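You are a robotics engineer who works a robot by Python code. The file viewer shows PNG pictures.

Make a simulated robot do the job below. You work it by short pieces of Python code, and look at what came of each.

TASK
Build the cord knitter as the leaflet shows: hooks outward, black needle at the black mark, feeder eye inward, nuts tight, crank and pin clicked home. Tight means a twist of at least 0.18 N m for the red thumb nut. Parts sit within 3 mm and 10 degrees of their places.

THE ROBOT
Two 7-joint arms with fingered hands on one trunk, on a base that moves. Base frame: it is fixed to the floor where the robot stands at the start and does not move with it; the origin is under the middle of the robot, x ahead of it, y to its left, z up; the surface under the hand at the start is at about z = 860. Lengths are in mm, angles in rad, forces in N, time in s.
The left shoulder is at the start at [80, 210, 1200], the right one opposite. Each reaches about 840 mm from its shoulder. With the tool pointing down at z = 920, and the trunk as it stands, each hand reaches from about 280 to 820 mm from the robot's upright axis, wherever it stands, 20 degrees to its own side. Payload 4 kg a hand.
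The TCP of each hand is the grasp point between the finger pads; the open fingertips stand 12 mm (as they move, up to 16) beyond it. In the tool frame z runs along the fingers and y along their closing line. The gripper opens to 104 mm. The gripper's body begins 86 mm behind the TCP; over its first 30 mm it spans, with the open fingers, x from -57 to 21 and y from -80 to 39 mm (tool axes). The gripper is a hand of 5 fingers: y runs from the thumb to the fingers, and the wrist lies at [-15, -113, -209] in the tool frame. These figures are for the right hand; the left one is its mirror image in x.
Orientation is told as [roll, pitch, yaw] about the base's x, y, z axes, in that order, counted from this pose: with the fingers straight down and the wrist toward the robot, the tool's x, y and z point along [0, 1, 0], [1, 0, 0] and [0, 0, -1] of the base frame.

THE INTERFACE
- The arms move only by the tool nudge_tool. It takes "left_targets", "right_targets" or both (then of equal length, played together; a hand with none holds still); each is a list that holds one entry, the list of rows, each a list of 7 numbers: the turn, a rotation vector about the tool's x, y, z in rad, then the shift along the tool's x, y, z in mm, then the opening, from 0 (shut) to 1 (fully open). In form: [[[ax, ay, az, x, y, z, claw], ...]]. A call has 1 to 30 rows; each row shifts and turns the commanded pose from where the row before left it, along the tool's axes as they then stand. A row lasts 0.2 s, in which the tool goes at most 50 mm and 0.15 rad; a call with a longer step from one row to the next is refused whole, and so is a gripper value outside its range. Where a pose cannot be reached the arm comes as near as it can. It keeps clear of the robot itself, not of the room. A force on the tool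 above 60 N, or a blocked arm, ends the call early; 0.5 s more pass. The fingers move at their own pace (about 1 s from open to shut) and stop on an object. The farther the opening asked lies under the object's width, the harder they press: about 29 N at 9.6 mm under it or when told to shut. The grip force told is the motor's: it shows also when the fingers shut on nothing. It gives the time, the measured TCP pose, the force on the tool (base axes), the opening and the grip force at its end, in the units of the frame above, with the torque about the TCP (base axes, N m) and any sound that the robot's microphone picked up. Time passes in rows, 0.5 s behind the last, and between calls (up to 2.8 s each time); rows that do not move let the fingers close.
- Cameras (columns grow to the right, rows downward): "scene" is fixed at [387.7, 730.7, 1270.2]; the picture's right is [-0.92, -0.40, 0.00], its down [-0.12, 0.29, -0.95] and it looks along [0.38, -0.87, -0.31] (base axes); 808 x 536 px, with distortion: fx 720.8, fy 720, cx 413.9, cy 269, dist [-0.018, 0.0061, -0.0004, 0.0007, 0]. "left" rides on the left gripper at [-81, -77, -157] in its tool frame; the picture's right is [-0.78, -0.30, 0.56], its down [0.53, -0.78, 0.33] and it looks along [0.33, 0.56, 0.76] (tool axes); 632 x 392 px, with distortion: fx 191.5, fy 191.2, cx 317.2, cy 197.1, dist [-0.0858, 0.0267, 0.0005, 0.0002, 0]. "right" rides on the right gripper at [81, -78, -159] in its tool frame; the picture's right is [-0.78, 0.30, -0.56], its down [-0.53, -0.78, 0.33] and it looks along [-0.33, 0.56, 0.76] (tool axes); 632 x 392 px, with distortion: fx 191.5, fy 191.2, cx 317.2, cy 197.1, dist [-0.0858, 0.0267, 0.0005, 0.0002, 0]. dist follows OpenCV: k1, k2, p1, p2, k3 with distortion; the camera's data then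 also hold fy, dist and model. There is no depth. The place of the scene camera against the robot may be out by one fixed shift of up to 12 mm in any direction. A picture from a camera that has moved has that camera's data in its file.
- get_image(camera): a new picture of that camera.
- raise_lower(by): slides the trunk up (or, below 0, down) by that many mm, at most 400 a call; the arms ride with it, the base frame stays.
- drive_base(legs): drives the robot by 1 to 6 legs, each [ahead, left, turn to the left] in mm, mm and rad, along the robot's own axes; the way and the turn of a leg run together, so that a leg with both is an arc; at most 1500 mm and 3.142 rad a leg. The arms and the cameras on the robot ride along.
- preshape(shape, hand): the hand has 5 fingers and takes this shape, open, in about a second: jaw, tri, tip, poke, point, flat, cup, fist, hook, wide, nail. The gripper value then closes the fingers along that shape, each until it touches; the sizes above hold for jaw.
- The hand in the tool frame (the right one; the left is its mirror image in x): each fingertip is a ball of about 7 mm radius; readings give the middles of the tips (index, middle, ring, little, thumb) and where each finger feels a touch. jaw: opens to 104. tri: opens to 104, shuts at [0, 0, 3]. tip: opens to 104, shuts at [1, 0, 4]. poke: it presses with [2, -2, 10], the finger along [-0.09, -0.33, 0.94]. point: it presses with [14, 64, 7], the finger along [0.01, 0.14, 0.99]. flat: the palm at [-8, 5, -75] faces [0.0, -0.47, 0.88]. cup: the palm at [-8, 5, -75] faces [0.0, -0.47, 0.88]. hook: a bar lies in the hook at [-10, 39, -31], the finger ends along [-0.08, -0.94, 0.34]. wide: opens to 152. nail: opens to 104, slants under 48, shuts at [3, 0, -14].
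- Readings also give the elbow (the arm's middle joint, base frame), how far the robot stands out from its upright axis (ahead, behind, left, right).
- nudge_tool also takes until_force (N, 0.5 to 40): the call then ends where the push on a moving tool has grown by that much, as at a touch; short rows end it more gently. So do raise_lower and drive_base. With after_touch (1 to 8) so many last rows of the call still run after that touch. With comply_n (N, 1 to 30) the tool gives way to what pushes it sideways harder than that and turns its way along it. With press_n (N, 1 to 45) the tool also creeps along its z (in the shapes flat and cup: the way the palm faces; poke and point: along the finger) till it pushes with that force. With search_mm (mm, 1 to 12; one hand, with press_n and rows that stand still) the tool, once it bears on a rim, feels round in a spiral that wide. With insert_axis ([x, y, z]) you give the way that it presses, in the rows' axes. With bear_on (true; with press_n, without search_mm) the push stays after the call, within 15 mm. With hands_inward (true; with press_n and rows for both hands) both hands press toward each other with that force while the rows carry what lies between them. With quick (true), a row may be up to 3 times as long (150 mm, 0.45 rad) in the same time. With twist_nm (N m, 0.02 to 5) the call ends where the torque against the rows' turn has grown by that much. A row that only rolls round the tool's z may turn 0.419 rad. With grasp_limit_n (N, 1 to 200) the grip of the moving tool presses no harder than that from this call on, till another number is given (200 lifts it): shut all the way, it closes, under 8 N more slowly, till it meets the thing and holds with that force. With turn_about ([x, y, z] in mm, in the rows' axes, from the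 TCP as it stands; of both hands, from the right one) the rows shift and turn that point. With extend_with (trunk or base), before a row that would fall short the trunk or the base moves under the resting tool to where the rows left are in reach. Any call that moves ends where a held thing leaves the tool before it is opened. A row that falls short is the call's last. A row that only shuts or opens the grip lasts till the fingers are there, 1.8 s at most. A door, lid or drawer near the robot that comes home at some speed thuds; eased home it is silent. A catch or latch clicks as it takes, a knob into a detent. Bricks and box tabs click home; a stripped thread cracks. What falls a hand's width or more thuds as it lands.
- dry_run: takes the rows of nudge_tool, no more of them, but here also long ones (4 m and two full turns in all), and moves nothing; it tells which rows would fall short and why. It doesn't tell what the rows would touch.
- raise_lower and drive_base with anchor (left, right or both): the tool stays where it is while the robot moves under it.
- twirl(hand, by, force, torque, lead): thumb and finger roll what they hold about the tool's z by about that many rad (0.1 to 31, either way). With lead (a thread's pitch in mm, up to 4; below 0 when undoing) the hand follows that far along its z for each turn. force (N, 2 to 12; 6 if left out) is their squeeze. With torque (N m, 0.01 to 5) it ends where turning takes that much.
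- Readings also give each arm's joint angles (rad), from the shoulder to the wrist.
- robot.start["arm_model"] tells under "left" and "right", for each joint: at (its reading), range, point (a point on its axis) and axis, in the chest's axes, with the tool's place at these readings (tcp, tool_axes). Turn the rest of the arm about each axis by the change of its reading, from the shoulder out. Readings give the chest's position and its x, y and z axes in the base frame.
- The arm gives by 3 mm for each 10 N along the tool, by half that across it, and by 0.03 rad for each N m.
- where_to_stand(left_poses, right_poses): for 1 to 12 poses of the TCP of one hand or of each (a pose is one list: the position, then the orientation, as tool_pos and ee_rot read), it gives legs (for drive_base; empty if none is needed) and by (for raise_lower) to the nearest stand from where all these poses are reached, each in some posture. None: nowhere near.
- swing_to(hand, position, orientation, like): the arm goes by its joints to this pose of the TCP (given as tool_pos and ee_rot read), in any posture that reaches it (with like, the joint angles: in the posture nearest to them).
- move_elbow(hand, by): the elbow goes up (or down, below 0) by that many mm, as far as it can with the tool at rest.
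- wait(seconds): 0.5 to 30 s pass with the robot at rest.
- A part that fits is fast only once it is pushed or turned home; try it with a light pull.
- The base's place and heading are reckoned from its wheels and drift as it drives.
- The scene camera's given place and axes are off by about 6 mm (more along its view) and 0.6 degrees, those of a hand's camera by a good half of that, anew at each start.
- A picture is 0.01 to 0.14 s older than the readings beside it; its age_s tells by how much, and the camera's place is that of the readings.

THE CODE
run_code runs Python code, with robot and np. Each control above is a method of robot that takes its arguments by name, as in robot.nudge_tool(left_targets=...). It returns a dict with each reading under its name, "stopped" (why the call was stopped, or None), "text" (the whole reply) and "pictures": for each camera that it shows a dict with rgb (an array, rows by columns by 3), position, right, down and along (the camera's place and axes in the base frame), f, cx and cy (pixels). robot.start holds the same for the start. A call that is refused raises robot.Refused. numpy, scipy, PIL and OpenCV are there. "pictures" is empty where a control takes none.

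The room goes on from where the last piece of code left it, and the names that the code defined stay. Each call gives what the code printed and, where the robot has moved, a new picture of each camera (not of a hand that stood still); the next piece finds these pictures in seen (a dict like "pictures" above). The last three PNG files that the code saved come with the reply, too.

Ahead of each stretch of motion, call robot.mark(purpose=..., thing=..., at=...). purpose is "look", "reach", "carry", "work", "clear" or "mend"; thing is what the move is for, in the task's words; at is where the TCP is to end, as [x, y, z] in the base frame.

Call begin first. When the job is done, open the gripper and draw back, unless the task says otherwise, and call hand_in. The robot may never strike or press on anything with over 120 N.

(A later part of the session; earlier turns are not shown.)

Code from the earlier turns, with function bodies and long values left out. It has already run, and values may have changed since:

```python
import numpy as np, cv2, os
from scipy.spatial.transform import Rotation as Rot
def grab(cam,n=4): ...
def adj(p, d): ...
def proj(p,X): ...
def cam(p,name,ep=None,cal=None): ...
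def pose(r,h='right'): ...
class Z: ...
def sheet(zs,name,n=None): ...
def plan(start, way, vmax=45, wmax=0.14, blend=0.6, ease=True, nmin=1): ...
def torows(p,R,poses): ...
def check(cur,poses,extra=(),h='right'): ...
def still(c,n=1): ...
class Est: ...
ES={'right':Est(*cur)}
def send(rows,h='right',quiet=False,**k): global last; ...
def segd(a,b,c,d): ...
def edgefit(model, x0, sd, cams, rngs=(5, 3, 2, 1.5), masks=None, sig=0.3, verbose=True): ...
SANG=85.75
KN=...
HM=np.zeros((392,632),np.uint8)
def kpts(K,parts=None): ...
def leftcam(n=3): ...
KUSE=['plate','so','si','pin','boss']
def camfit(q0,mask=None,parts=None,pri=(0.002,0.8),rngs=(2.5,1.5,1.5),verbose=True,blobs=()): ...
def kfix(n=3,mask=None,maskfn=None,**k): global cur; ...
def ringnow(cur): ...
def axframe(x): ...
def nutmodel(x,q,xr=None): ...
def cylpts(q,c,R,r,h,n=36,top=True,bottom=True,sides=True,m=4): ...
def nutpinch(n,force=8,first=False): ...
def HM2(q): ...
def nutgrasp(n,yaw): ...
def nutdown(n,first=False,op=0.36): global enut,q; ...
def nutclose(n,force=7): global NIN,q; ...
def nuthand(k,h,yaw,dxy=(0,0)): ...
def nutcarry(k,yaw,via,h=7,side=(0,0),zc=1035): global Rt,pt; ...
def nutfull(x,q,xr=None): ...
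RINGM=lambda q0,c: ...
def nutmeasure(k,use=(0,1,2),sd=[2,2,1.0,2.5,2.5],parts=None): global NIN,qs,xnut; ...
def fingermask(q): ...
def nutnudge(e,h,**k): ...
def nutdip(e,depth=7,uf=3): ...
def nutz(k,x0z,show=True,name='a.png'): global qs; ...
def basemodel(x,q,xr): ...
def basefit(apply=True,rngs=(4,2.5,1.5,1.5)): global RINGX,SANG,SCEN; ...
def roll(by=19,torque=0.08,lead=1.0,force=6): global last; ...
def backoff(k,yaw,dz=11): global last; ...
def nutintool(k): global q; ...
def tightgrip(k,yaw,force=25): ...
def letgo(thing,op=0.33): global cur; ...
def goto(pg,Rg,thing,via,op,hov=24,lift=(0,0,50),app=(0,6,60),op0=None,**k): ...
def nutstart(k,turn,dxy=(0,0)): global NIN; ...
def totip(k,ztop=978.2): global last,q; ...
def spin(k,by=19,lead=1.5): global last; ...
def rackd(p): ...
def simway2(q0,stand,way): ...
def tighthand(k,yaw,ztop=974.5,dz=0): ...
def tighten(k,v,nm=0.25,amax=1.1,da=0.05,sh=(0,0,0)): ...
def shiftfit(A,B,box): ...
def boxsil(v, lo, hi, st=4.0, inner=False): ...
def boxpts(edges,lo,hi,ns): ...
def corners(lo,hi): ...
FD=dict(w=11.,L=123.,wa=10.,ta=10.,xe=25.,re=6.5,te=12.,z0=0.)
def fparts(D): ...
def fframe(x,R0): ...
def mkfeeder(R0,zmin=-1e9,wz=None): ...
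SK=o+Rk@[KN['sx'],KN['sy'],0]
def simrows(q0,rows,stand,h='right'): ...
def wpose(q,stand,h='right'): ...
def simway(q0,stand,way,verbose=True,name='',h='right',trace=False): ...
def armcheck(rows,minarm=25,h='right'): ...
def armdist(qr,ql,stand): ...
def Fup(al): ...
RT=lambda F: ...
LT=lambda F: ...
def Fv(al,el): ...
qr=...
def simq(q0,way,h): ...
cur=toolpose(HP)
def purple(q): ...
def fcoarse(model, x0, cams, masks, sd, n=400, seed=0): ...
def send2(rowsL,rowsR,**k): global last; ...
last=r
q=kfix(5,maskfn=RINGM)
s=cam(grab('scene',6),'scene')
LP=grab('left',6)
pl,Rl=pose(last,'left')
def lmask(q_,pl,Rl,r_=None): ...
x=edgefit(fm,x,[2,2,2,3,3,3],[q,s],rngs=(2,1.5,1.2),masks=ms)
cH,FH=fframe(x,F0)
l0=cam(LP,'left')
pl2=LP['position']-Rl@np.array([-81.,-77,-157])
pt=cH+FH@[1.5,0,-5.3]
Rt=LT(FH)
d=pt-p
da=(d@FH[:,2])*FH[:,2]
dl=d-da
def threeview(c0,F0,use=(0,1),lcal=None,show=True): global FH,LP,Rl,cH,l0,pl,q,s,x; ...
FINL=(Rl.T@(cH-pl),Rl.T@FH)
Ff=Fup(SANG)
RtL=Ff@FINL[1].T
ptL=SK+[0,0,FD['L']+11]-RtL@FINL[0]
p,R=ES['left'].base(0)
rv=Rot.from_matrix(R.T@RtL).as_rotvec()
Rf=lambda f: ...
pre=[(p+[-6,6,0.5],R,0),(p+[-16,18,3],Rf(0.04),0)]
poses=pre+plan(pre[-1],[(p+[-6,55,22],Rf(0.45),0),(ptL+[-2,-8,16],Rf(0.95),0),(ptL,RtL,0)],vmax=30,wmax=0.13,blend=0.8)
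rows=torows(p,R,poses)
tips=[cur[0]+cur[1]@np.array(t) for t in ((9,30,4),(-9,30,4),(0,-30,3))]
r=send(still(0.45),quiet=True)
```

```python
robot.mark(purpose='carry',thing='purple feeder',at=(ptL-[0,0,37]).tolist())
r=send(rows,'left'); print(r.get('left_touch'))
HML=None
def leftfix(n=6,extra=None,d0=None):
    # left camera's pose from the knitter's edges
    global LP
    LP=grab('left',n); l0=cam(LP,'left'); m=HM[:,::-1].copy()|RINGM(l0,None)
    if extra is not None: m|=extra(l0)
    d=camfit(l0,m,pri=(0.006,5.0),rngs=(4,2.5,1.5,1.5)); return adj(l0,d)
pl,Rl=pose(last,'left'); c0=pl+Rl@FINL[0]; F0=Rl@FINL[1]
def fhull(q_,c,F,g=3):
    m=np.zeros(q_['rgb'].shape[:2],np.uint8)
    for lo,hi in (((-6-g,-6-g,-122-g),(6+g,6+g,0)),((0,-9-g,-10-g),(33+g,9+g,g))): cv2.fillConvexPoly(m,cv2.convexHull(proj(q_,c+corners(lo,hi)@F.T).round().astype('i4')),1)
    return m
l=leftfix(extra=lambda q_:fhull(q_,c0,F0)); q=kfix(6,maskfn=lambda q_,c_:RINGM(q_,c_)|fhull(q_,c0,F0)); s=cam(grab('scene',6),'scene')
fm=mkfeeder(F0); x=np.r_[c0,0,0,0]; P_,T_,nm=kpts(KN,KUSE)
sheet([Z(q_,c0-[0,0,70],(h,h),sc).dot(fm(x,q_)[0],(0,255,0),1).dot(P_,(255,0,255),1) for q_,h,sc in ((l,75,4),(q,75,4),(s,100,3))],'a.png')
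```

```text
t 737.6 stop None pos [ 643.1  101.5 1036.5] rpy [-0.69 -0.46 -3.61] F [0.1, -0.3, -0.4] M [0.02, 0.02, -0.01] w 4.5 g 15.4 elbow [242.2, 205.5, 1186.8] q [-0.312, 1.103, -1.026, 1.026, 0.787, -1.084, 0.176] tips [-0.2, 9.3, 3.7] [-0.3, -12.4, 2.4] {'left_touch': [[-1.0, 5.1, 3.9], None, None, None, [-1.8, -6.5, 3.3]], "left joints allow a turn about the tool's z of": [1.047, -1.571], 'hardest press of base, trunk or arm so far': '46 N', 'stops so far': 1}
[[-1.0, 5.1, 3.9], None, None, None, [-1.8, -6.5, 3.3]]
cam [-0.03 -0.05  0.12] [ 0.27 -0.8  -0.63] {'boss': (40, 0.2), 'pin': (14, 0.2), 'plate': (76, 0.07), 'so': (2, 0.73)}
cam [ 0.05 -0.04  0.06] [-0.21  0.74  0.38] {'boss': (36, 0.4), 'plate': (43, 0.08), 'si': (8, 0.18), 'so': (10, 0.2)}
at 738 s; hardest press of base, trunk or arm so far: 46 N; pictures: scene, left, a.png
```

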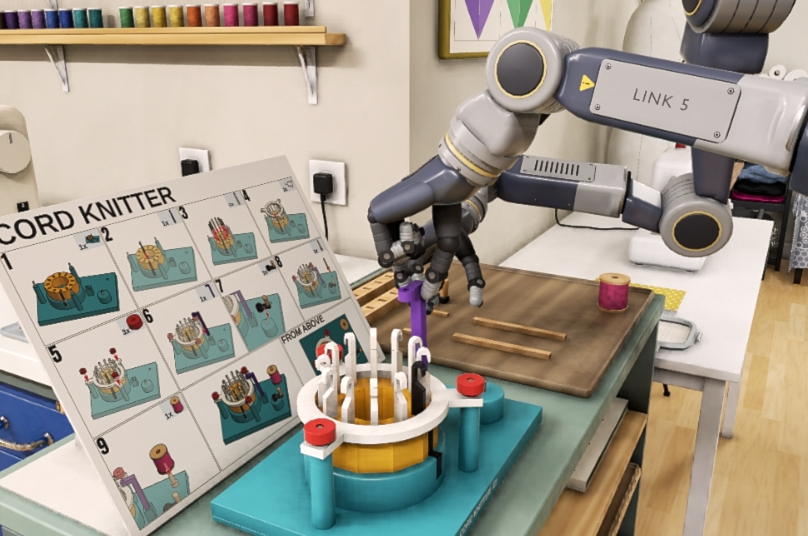

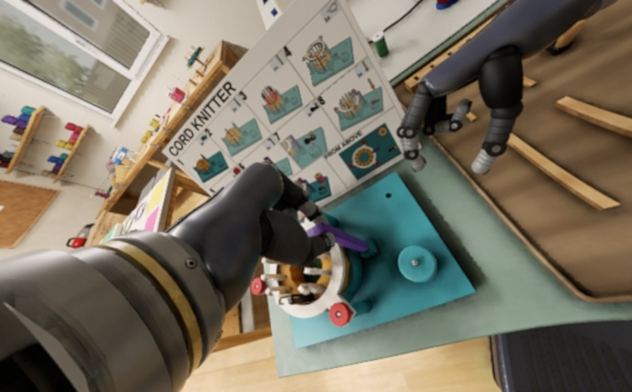

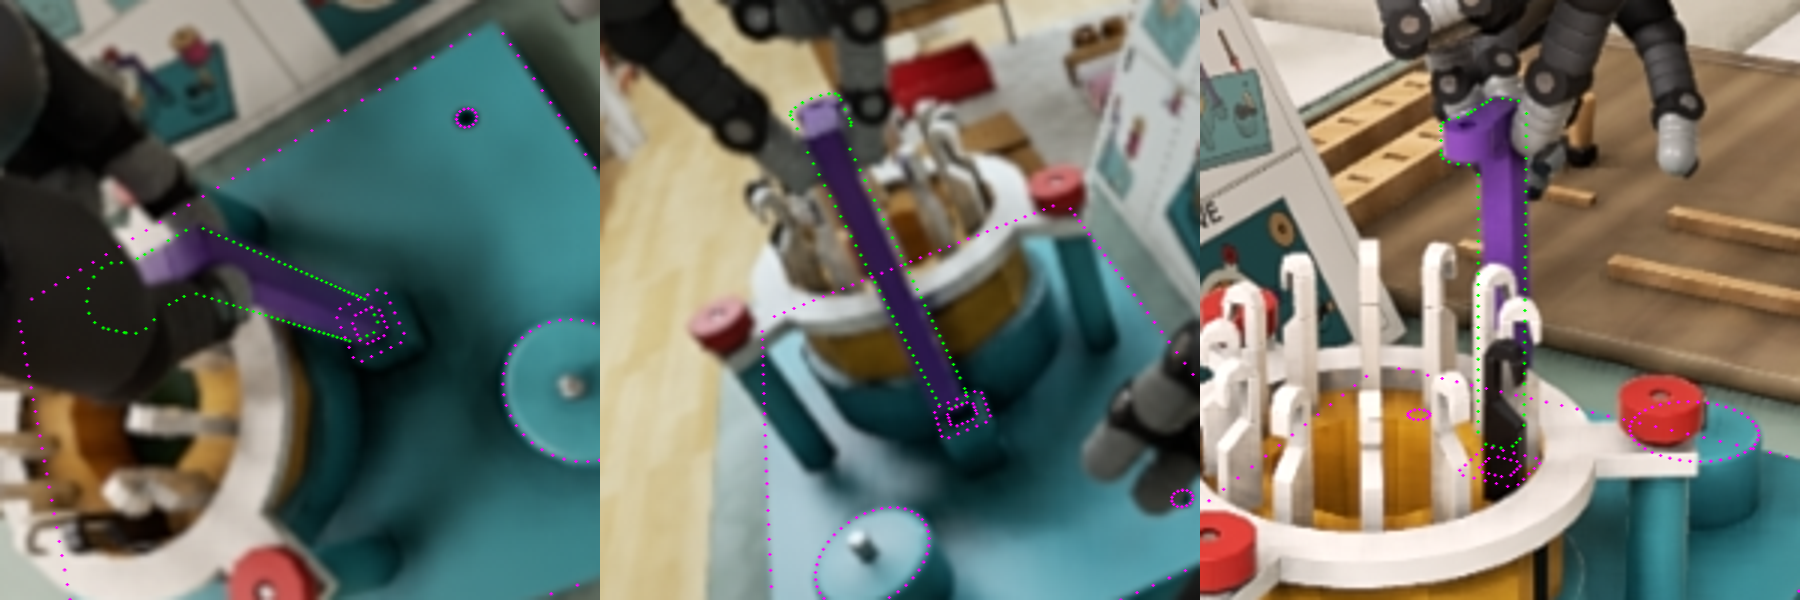

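```python
def feedmeasure(c0,F0,sd=[2,2,1.5,1.5,1.5,2],zcut=-1e9):
    global l,q,s,x,cH,FH,pl,Rl,FINL
    l=leftfix(8,extra=lambda q_:fhull(q_,c0,F0)); q=kfix(8,maskfn=lambda q_,c_:RINGM(q_,c_)|fhull(q_,c0,F0)); s=cam(grab('scene',6),'scene')
    pl,Rl=pose(last,'left'); pl=l['position']-Rl@LCP
    f1=mkfeeder(F0,wz=zcut); f2=mkfeeder(F0,wz=max(c0[2]-32,zcut)); mod=lambda x_,q_,xr=None:(f2 if q_ is s else f1)(x_,q_,xr)
    ms=[HM[:,::-1]|lmask(l,pl,Rl),HM|lmask(q,pl,Rl),lmask(s,pl,Rl)]
    x=edgefit(mod,np.r_[c0,0,0,0],sd,[l,q,s],rngs=(2.5,1.5,1.2),masks=ms); cH,FH=fframe(x,F0); foot=cH-FD['L']*FH[:,2]; FINL=(Rl.T@(cH-pl),Rl.T@FH)
    err=np.degrees(Rot.from_matrix(FH@Fup(SANG).T).as_rotvec()); print('foot - mouth',foot-SK,'turn off (deg)',err,'head',cH,'in tool',FINL[0])
    P_,T_,nm=kpts(KN,['si','so']); sheet([Z(q_,SK+[0,0,5],(h,h),sc,gain=1.5).dot(mod(x,q_)[0],(0,255,0),1).dot(P_,(255,0,255),1) for q_,h,sc in ((l,22,14),(q,22,14))]+[Z(s,cH-[0,0,12],(28,28),11).dot(mod(x,s)[0],(0,255,0),1)],'a.png')
    sheet([Z(q_,SK+[0,0,5],(h,h),sc,gain=1.7) for q_,h,sc in ((l,22,18),(q,22,18))],'b.png')
    return foot-SK,err
LCP=np.array([-81.,-77,-157])+Rl.T@(cam(LP,'left')['position']-LP['position']); print(LCP)
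e,err=feedmeasure(c0,F0)
```

```text
[ -82.61  -83.85 -164.76]
cam [-0.05 -0.05  0.13] [ 0.37 -0.87 -0.62] {'boss': (40, 0.19), 'pin': (14, 0.22), 'plate': (77, 0.08), 'so': (2, 0.72)}
cam [ 0.05 -0.04  0.06] [-0.22  0.72  0.4 ] {'boss': (36, 0.41), 'plate': (43, 0.07), 'si': (8, 0.18), 'so': (10, 0.21)}
fit [ 641.37  100.24 1042.55   -0.28    0.86   -1.33] bloom [ 0.02  0.36 -0.05] med res [(0.1, 34), (0.31, 65), (0.26, 17)]
foot - mouth [-2.61 -2.45 10.68] turn off (deg) [-0.54  0.72 -1.68] head [ 641.37  100.24 1042.55] in tool [-0.91 -2.09 -5.52]
at 738 s; hardest press of base, trunk or arm so far: 46 N; pictures: a.png, b.png
```

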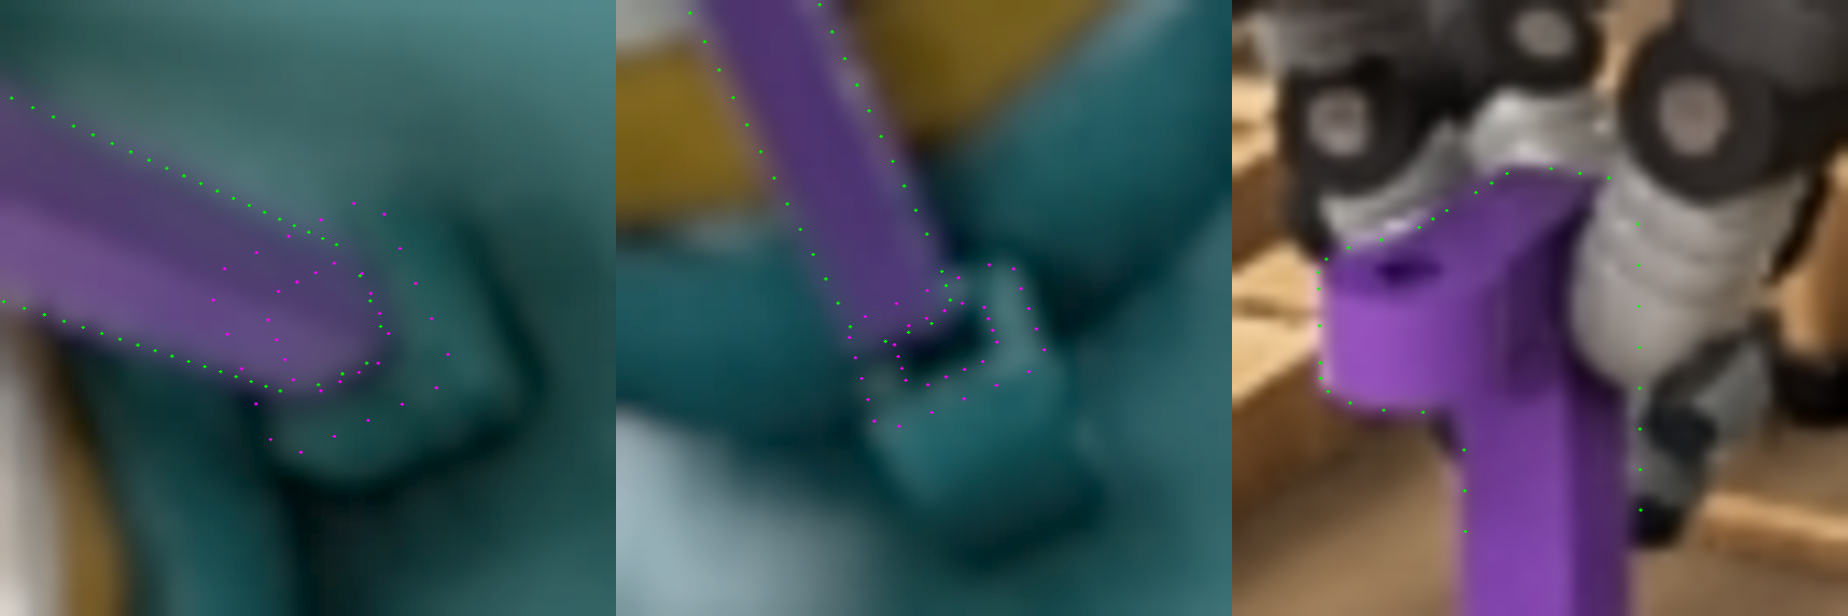

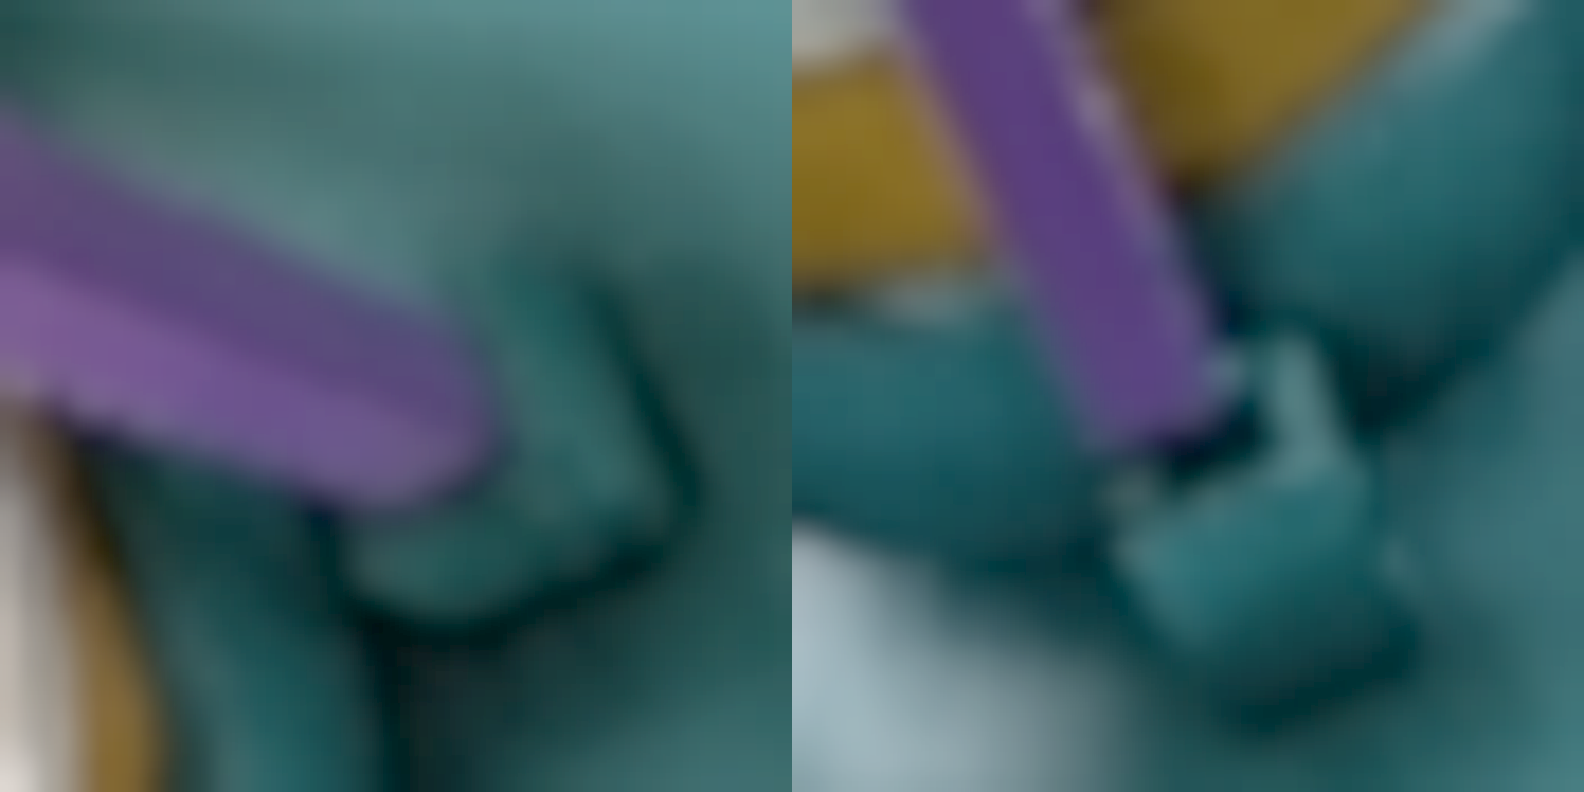

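```python
def feedmove(h,prof=((0.45,0.35),(0.85,0.75),(1,1)),gain=1.0,rg=1.0,**k):
    R=ES['left'].R; foot=cH-FD['L']*FH[:,2]; dR=Rot.from_matrix(Fup(SANG)@FH.T).as_rotvec()*rg; d=SK+[0,0,h]-foot; d[:2]*=gain
    poses=[]
    for a,b in prof:
        Q=Rot.from_rotvec(a*dR).as_matrix(); poses.append((foot+[a*d[0],a*d[1],b*d[2]]+Q@(pl-foot),Q@R,0.0))
    r=send(torows(pl,R,poses),'left',**k); print(r.get('left_touch'))
    p1,R1=poses[-1][0],poses[-1][1]; return p1+(Rot.from_rotvec(dR).as_matrix()@(cH-pl)),Rot.from_rotvec(dR).as_matrix()@FH
c0,F0=feedmove(3.0)
e,err=feedmeasure(c0,F0)
```

```text
t 738.7 stop None pos [ 644.8  105.  1029. ] rpy [ 0.17 -1.09 -1.32] F [-0.2, -0.2, -0.1] M [-0.02, -0.01, -0.02] w 4.5 g 14.8 elbow [242.4, 203.5, 1182.4] q [-0.314, 1.086, -1.038, 1.03, 0.735, -1.063, 0.229] tips [-0.2, 9.3, 3.7] [-0.3, -12.4, 2.4] {'left_touch': [[-1.4, 5.2, 3.8], None, None, None, [-1.1, -7.3, 2.7]], "left joints allow a turn about the tool's z of": [1.047, -1.571], 'hardest press of base, trunk or arm so far': '46 N', 'stops so far': 1}
[[-1.4, 5.2, 3.8], None, None, None, [-1.1, -7.3, 2.7]]
cam [-0.06 -0.06  0.11] [ 1.05 -0.94  0.27] {'boss': (40, 0.19), 'pin': (14, 0.2), 'plate': (76, 0.08), 'so': (1, 0.58)}
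cam [ 0.07 -0.05  0.03] [-0.1   0.6   0.51] {'boss': (39, 0.38), 'plate': (44, 0.07), 'so': (8, 0.26)}
fit [ 644.22  102.92 1033.84    0.71    0.36    0.39] bloom [-0.    0.24  0.15] med res [(0.13, 41), (0.26, 69), (0.34, 15)]
foot - mouth [1.02 2.85 1.97] turn off (deg) [0.71 0.36 0.39] head [ 644.22  102.92 1033.84] in tool [-1.38 -0.91 -5.17]
at 739 s; hardest press of base, trunk or arm so far: 46 N; pictures: scene, left, a.png, b.png
```

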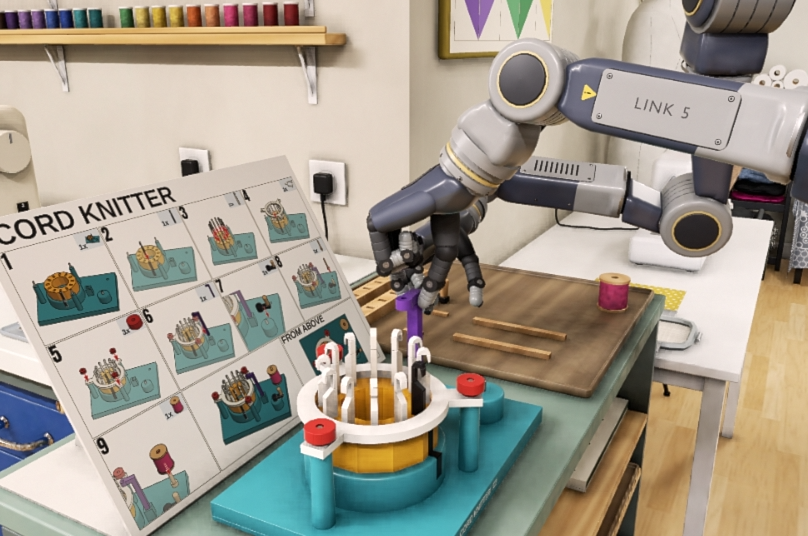

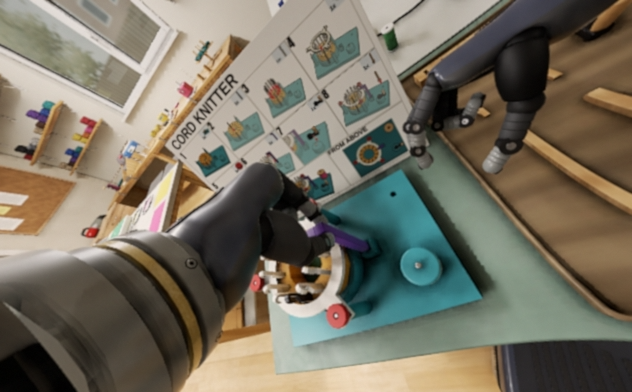

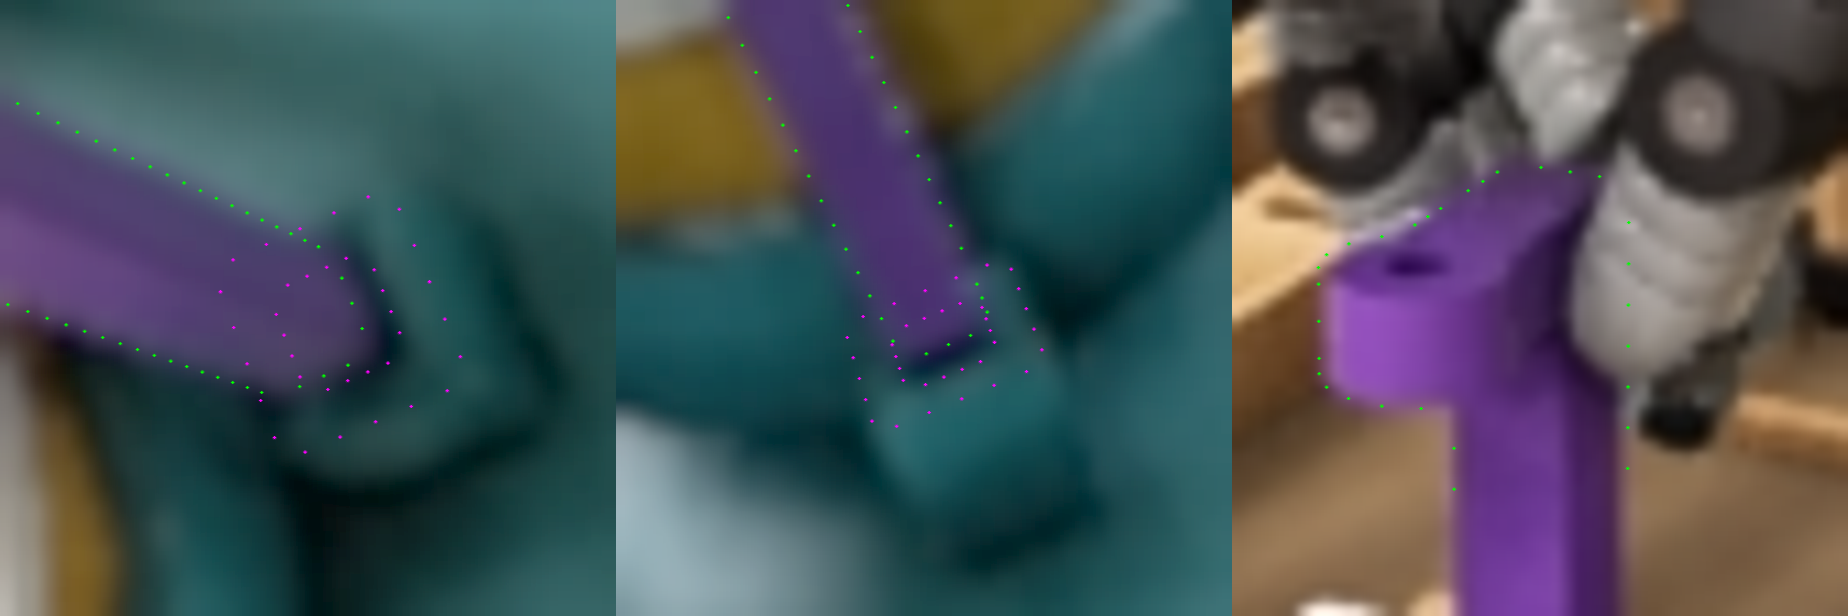

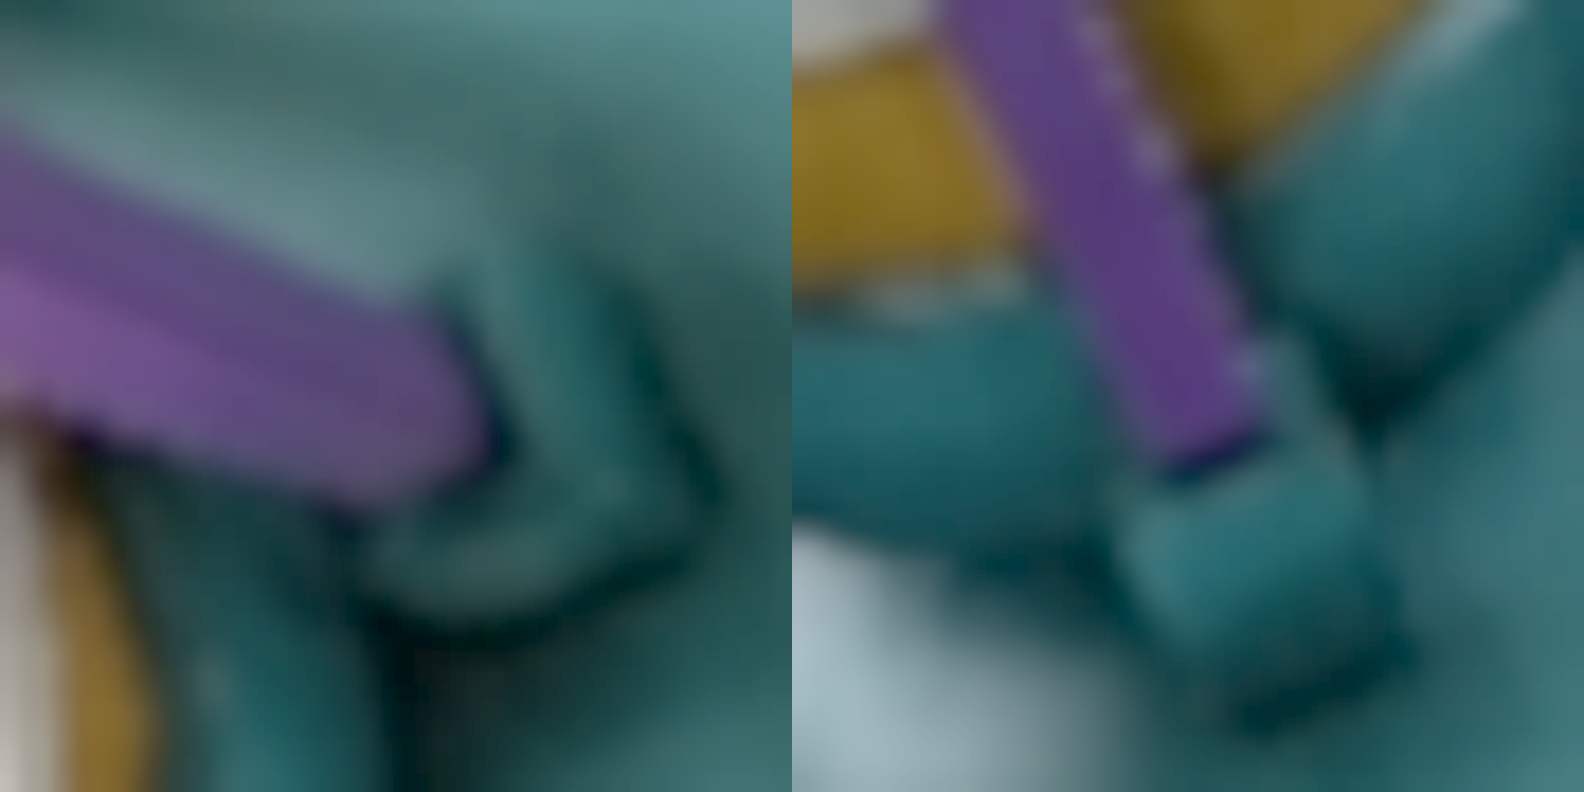

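```python
def chan(q_,w):
    o={k:v for k,v in q_.items() if k!='_g'}; a=np.clip(q_['rgb'].astype(float)@np.array(w[:3],float)+w[3],0,255); o['rgb']=np.repeat(a.round().astype(np.uint8)[...,None],3,2); return o
def footfit(c0,F0):
    global lr,qr
    lr,qr=chan(l,(2.2,0,0,0)),chan(q,(2.2,0,0,0)); 
    # keep only points whose surroundings are teal or dark
    def msk(q_):
        a=q_['rgb'].astype(int); bad=((a[...,0]>55)&(a[...,1]>a[...,2]+3))|(a.min(2)>110); return cv2.dilate(bad.astype('u1'),np.ones((3,3),'u1'))
    f1=mkfeeder(F0); f2=mkfeeder(F0,wz=c0[2]-32); mod=lambda x_,q_,xr=None:(f2 if q_ is s else f1)(x_,q_,xr)
    ms=[HM[:,::-1]|lmask(l,pl,Rl)|msk(l),HM|lmask(q,pl,Rl)|msk(q),lmask(s,pl,Rl)]
    x=edgefit(mod,np.r_[c0,0,0,0],[1,1,0.7,1,1,1],[lr,qr,s],rngs=(2,1.5,1.2),masks=ms); c,F=fframe(x,F0); foot=c-FD['L']*F[:,2]
    print('foot - mouth',foot-SK,'turn off',np.degrees(Rot.from_matrix(F@Fup(SANG).T).as_rotvec()))
    P_,T_,nm=kpts(KN,['si','so']); sheet([Z(q_,SK+[0,0,3],(13,13),18).dot(mod(x,qq)[0],(0,255,0),1).dot(P_,(255,0,255),1) for q_,qq in ((lr,lr),(chan(l,(0,2.2,0,0)),lr),(qr,qr),(chan(q,(0,2.2,0,0)),qr))],'a.png'); return c,F
c1,F1=footfit(cH,FH)
```

```text
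fit [ 644.25  103.84 1034.46   -0.68   -0.04    1.39] bloom [-0.01 -0.32  0.26] med res [(0.13, 39), (0.18, 26), (0.12, 18)]
foot - mouth [1.11 2.32 2.58] turn off [0.03 0.33 1.77]
at 739 s; hardest press of base, trunk or arm so far: 46 N; pictures: a.png
```

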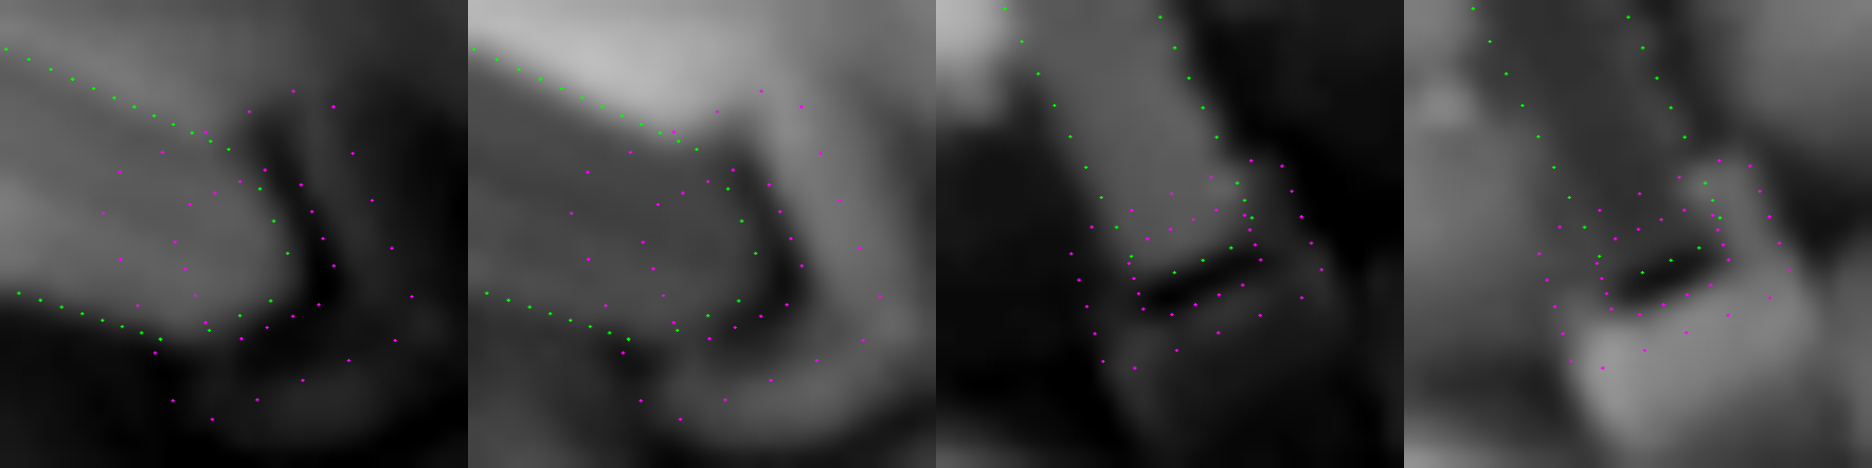

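```python
def lshift(d,prof=((0.6,0.5),(1,1)),**k):
    R=ES['left'].R; d=np.array(d,float); r=send(torows(pl,R,[(pl+[a*d[0],a*d[1],b*d[2]],R,0.0) for a,b in prof]),'left',**k); print(r.get('left_touch')); return r
d=np.array([-0.9,-2.0,-0.8]); lshift(d)
cm=0.5*(cH+c1); Fm_=Rot.from_matrix([FH,F1]).mean().as_matrix()
e,err=feedmeasure(cm+d,Fm_,sd=[1,1,0.7,0.7,0.7,1]); c1,F1=footfit(cH,FH)
```

```text
t 739.2 stop None pos [ 643.6  104.3 1028.6] rpy [ 0.23 -1.09 -1.38] F [-1.0, -0.4, 0.0] M [0.02, -0.01, -0.02] w 4.5 g 14.8 elbow [242.0, 201.8, 1179.5] q [-0.311, 1.082, -1.04, 1.038, 0.73, -1.066, 0.234] tips [-0.2, 9.3, 3.7] [-0.3, -12.4, 2.4] {'left_touch': [[-1.3, 4.6, 4.0], None, None, None, [-0.6, -7.8, 3.0]], "left joints allow a turn about the tool's z of": [1.047, -1.571], 'hardest press of base, trunk or arm so far': '46 N', 'stops so far': 1}
[[-1.3, 4.6, 4.0], None, None, None, [-0.6, -7.8, 3.0]]
cam [-0.01 -0.09  0.1 ] [ 0.7  -1.46  1.58] {'boss': (40, 0.19), 'pin': (14, 0.17), 'plate': (75, 0.09), 'so': (4, 0.59)}
cam [ 0.08 -0.04  0.04] [-0.14  0.56  0.55] {'boss': (37, 0.36), 'plate': (43, 0.06), 'so': (13, 0.58)}
fit [ 642.92  101.95 1033.97    0.23    0.     -0.13] bloom [0.02 0.19 0.22] med res [(0.11, 39), (0.3, 63), (0.21, 19)]
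foot - mouth [-0.26  1.63  2.09] turn off (deg) [0.6  0.35 0.95] head [ 642.92  101.95 1033.97] in tool [-1.   -1.06 -5.09]
fit [ 642.95  102.52 1034.69   -0.53    0.16    0.57] bloom [ 0.09 -0.22  0.19] med res [(0.1, 42), (0.32, 23), (0.17, 19)]
foot - mouth [-0.59  1.08  2.81] turn off [0.07 0.52 1.52]
at 739 s; hardest press of base, trunk or arm so far: 46 N; pictures: scene, b.png, a.png
```

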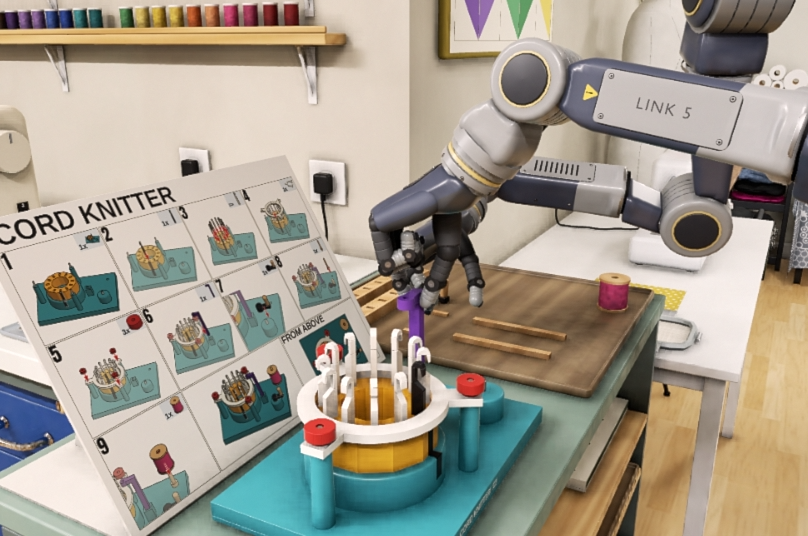

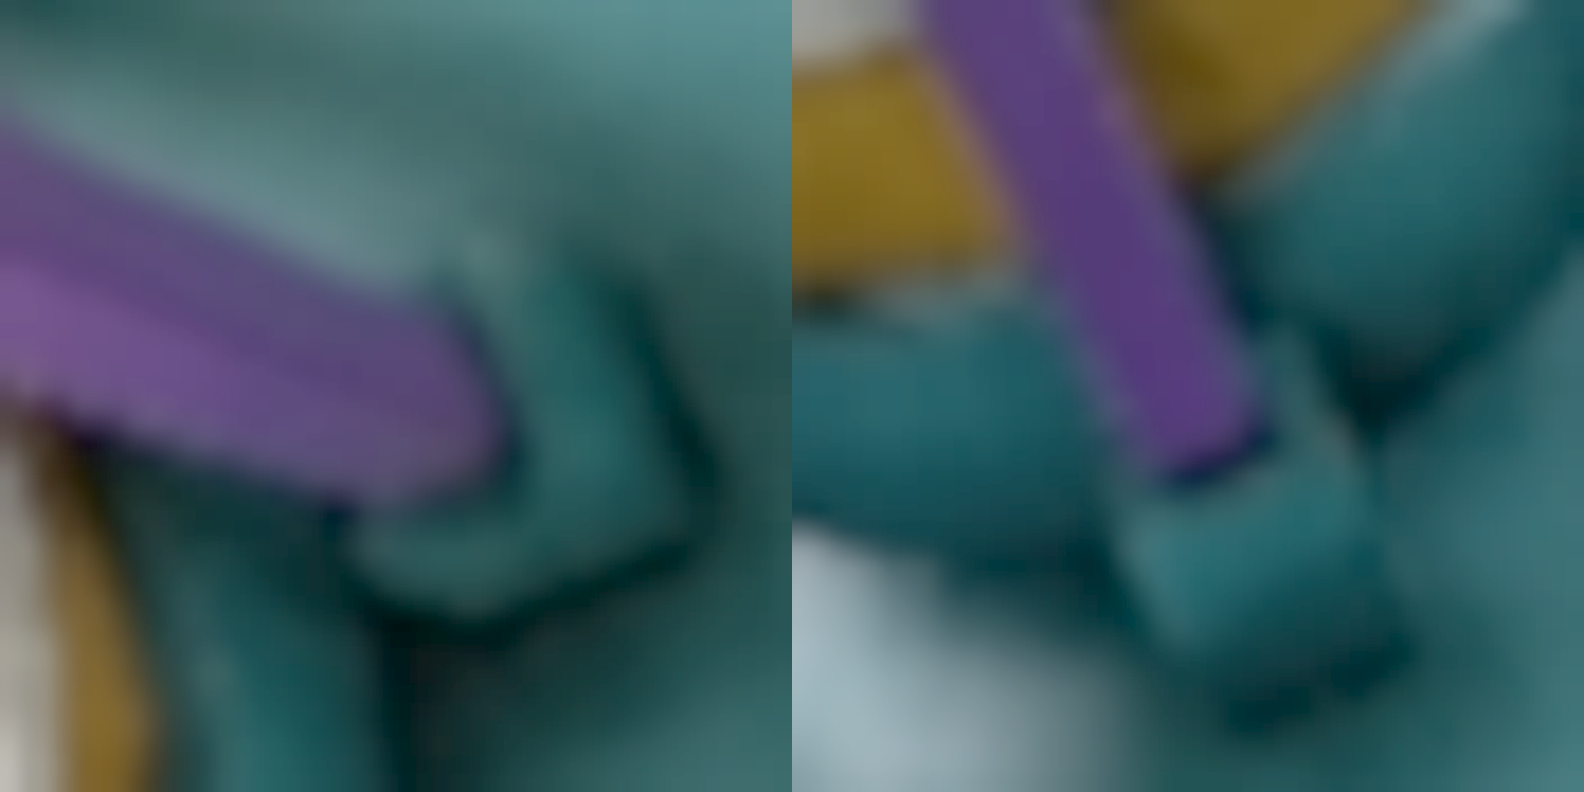

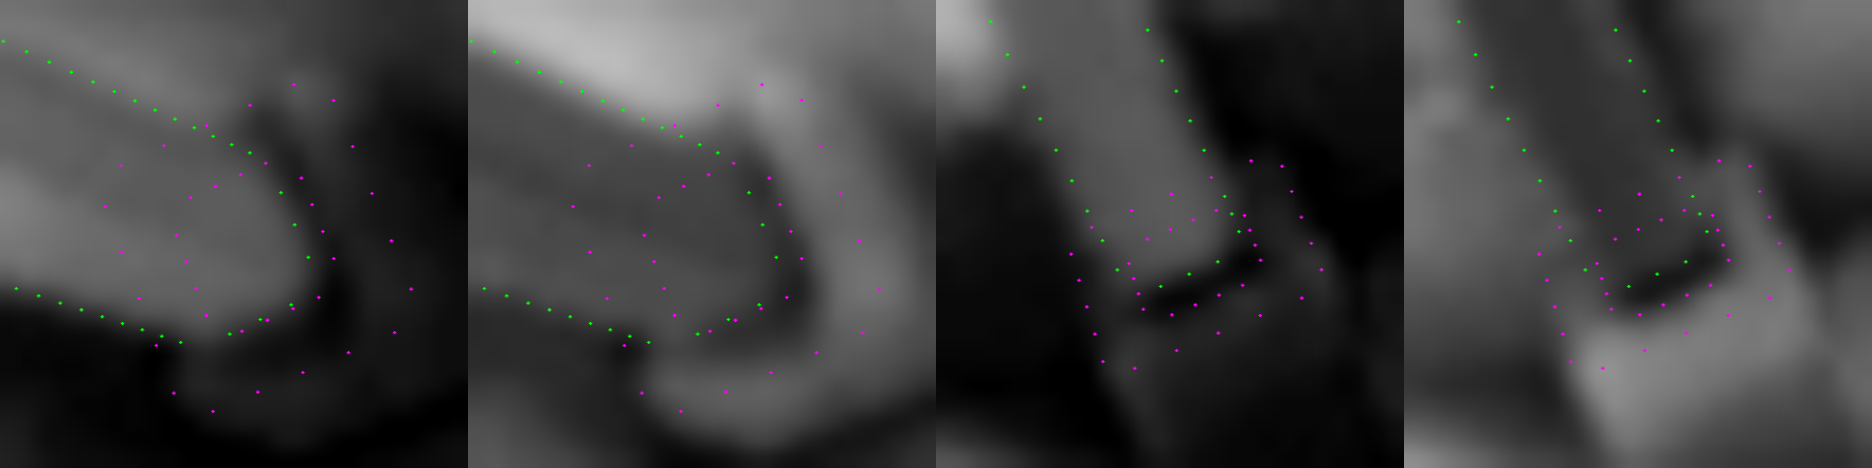

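```python
R=ES['left'].R; R1=Rot.from_rotvec(np.radians([0,0,-1.0])).as_matrix()@R
poses=[(pl+[0.1,-0.9,-0.6],R1,0),(pl+[0.1,-1.3,-1.8],R1,0),(pl+[0.1,-1.3,-3.6],R1,0),(pl+[0.1,-1.3,-7],R1,0),(pl+[0.1,-1.3,-12],R1,0)]
z0=pl[2]; r=send(torows(pl,R,poses),'left',until_force=2); print(r.get('left_touch'))
dz=pose(r,'left')[0][2]-1028.6; print('went down',dz)
cm=0.5*(cH+c1)+[0.1,-1.3,dz]
e,err=feedmeasure(cm,FH,sd=[1,1,1.5,0.7,0.7,1],zcut=913)
```

```text
t 740.6 stop None pos [ 643.1  101.1 1014.9] rpy [ 0.17 -0.97 -2.41] F [0.7, -0.4, -0.8] M [0.01, -0.03, 0.02] w 4.5 g 15.2 elbow [238.9, 201.9, 1176.2] q [-0.312, 1.059, -1.044, 1.026, 0.73, -1.04, 0.209] tips [-0.2, 9.3, 3.7] [-0.3, -12.4, 2.4] {'left_touch': [[-0.9, 4.9, 3.6], None, None, None, [-0.7, -7.2, 3.2]], "left joints allow a turn about the tool's z of": [1.047, -1.571], 'hardest press of base, trunk or arm so far': '46 N', 'stops so far': 1}
[[-0.9, 4.9, 3.6], None, None, None, [-0.7, -7.2, 3.2]]
went down -13.699999999999932
cam [ 0.03 -0.09  0.13] [ 1.25 -0.21  2.55] {'boss': (40, 0.11), 'pin': (14, 0.14), 'plate': (75, 0.07)}
cam [ 0.07 -0.05  0.04] [-0.13  0.58  0.55] {'boss': (38, 0.38), 'plate': (44, 0.08), 'so': (9, 0.22)}
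fit [ 641.34  100.85 1021.63   -0.4    -0.41    0.1 ] bloom [-0.01  0.19  0.12] med res [(0.04, 29), (0.33, 53), (0.14, 19)]
foot - mouth [ -0.97  -0.32 -10.25] turn off (deg) [ 0.19 -0.06  1.05] head [ 641.34  100.85 1021.63] in tool [ 0.25 -1.54 -6.02]
at 741 s; hardest press of base, trunk or arm so far: 46 N; pictures: scene, left, a.png, b.png
```

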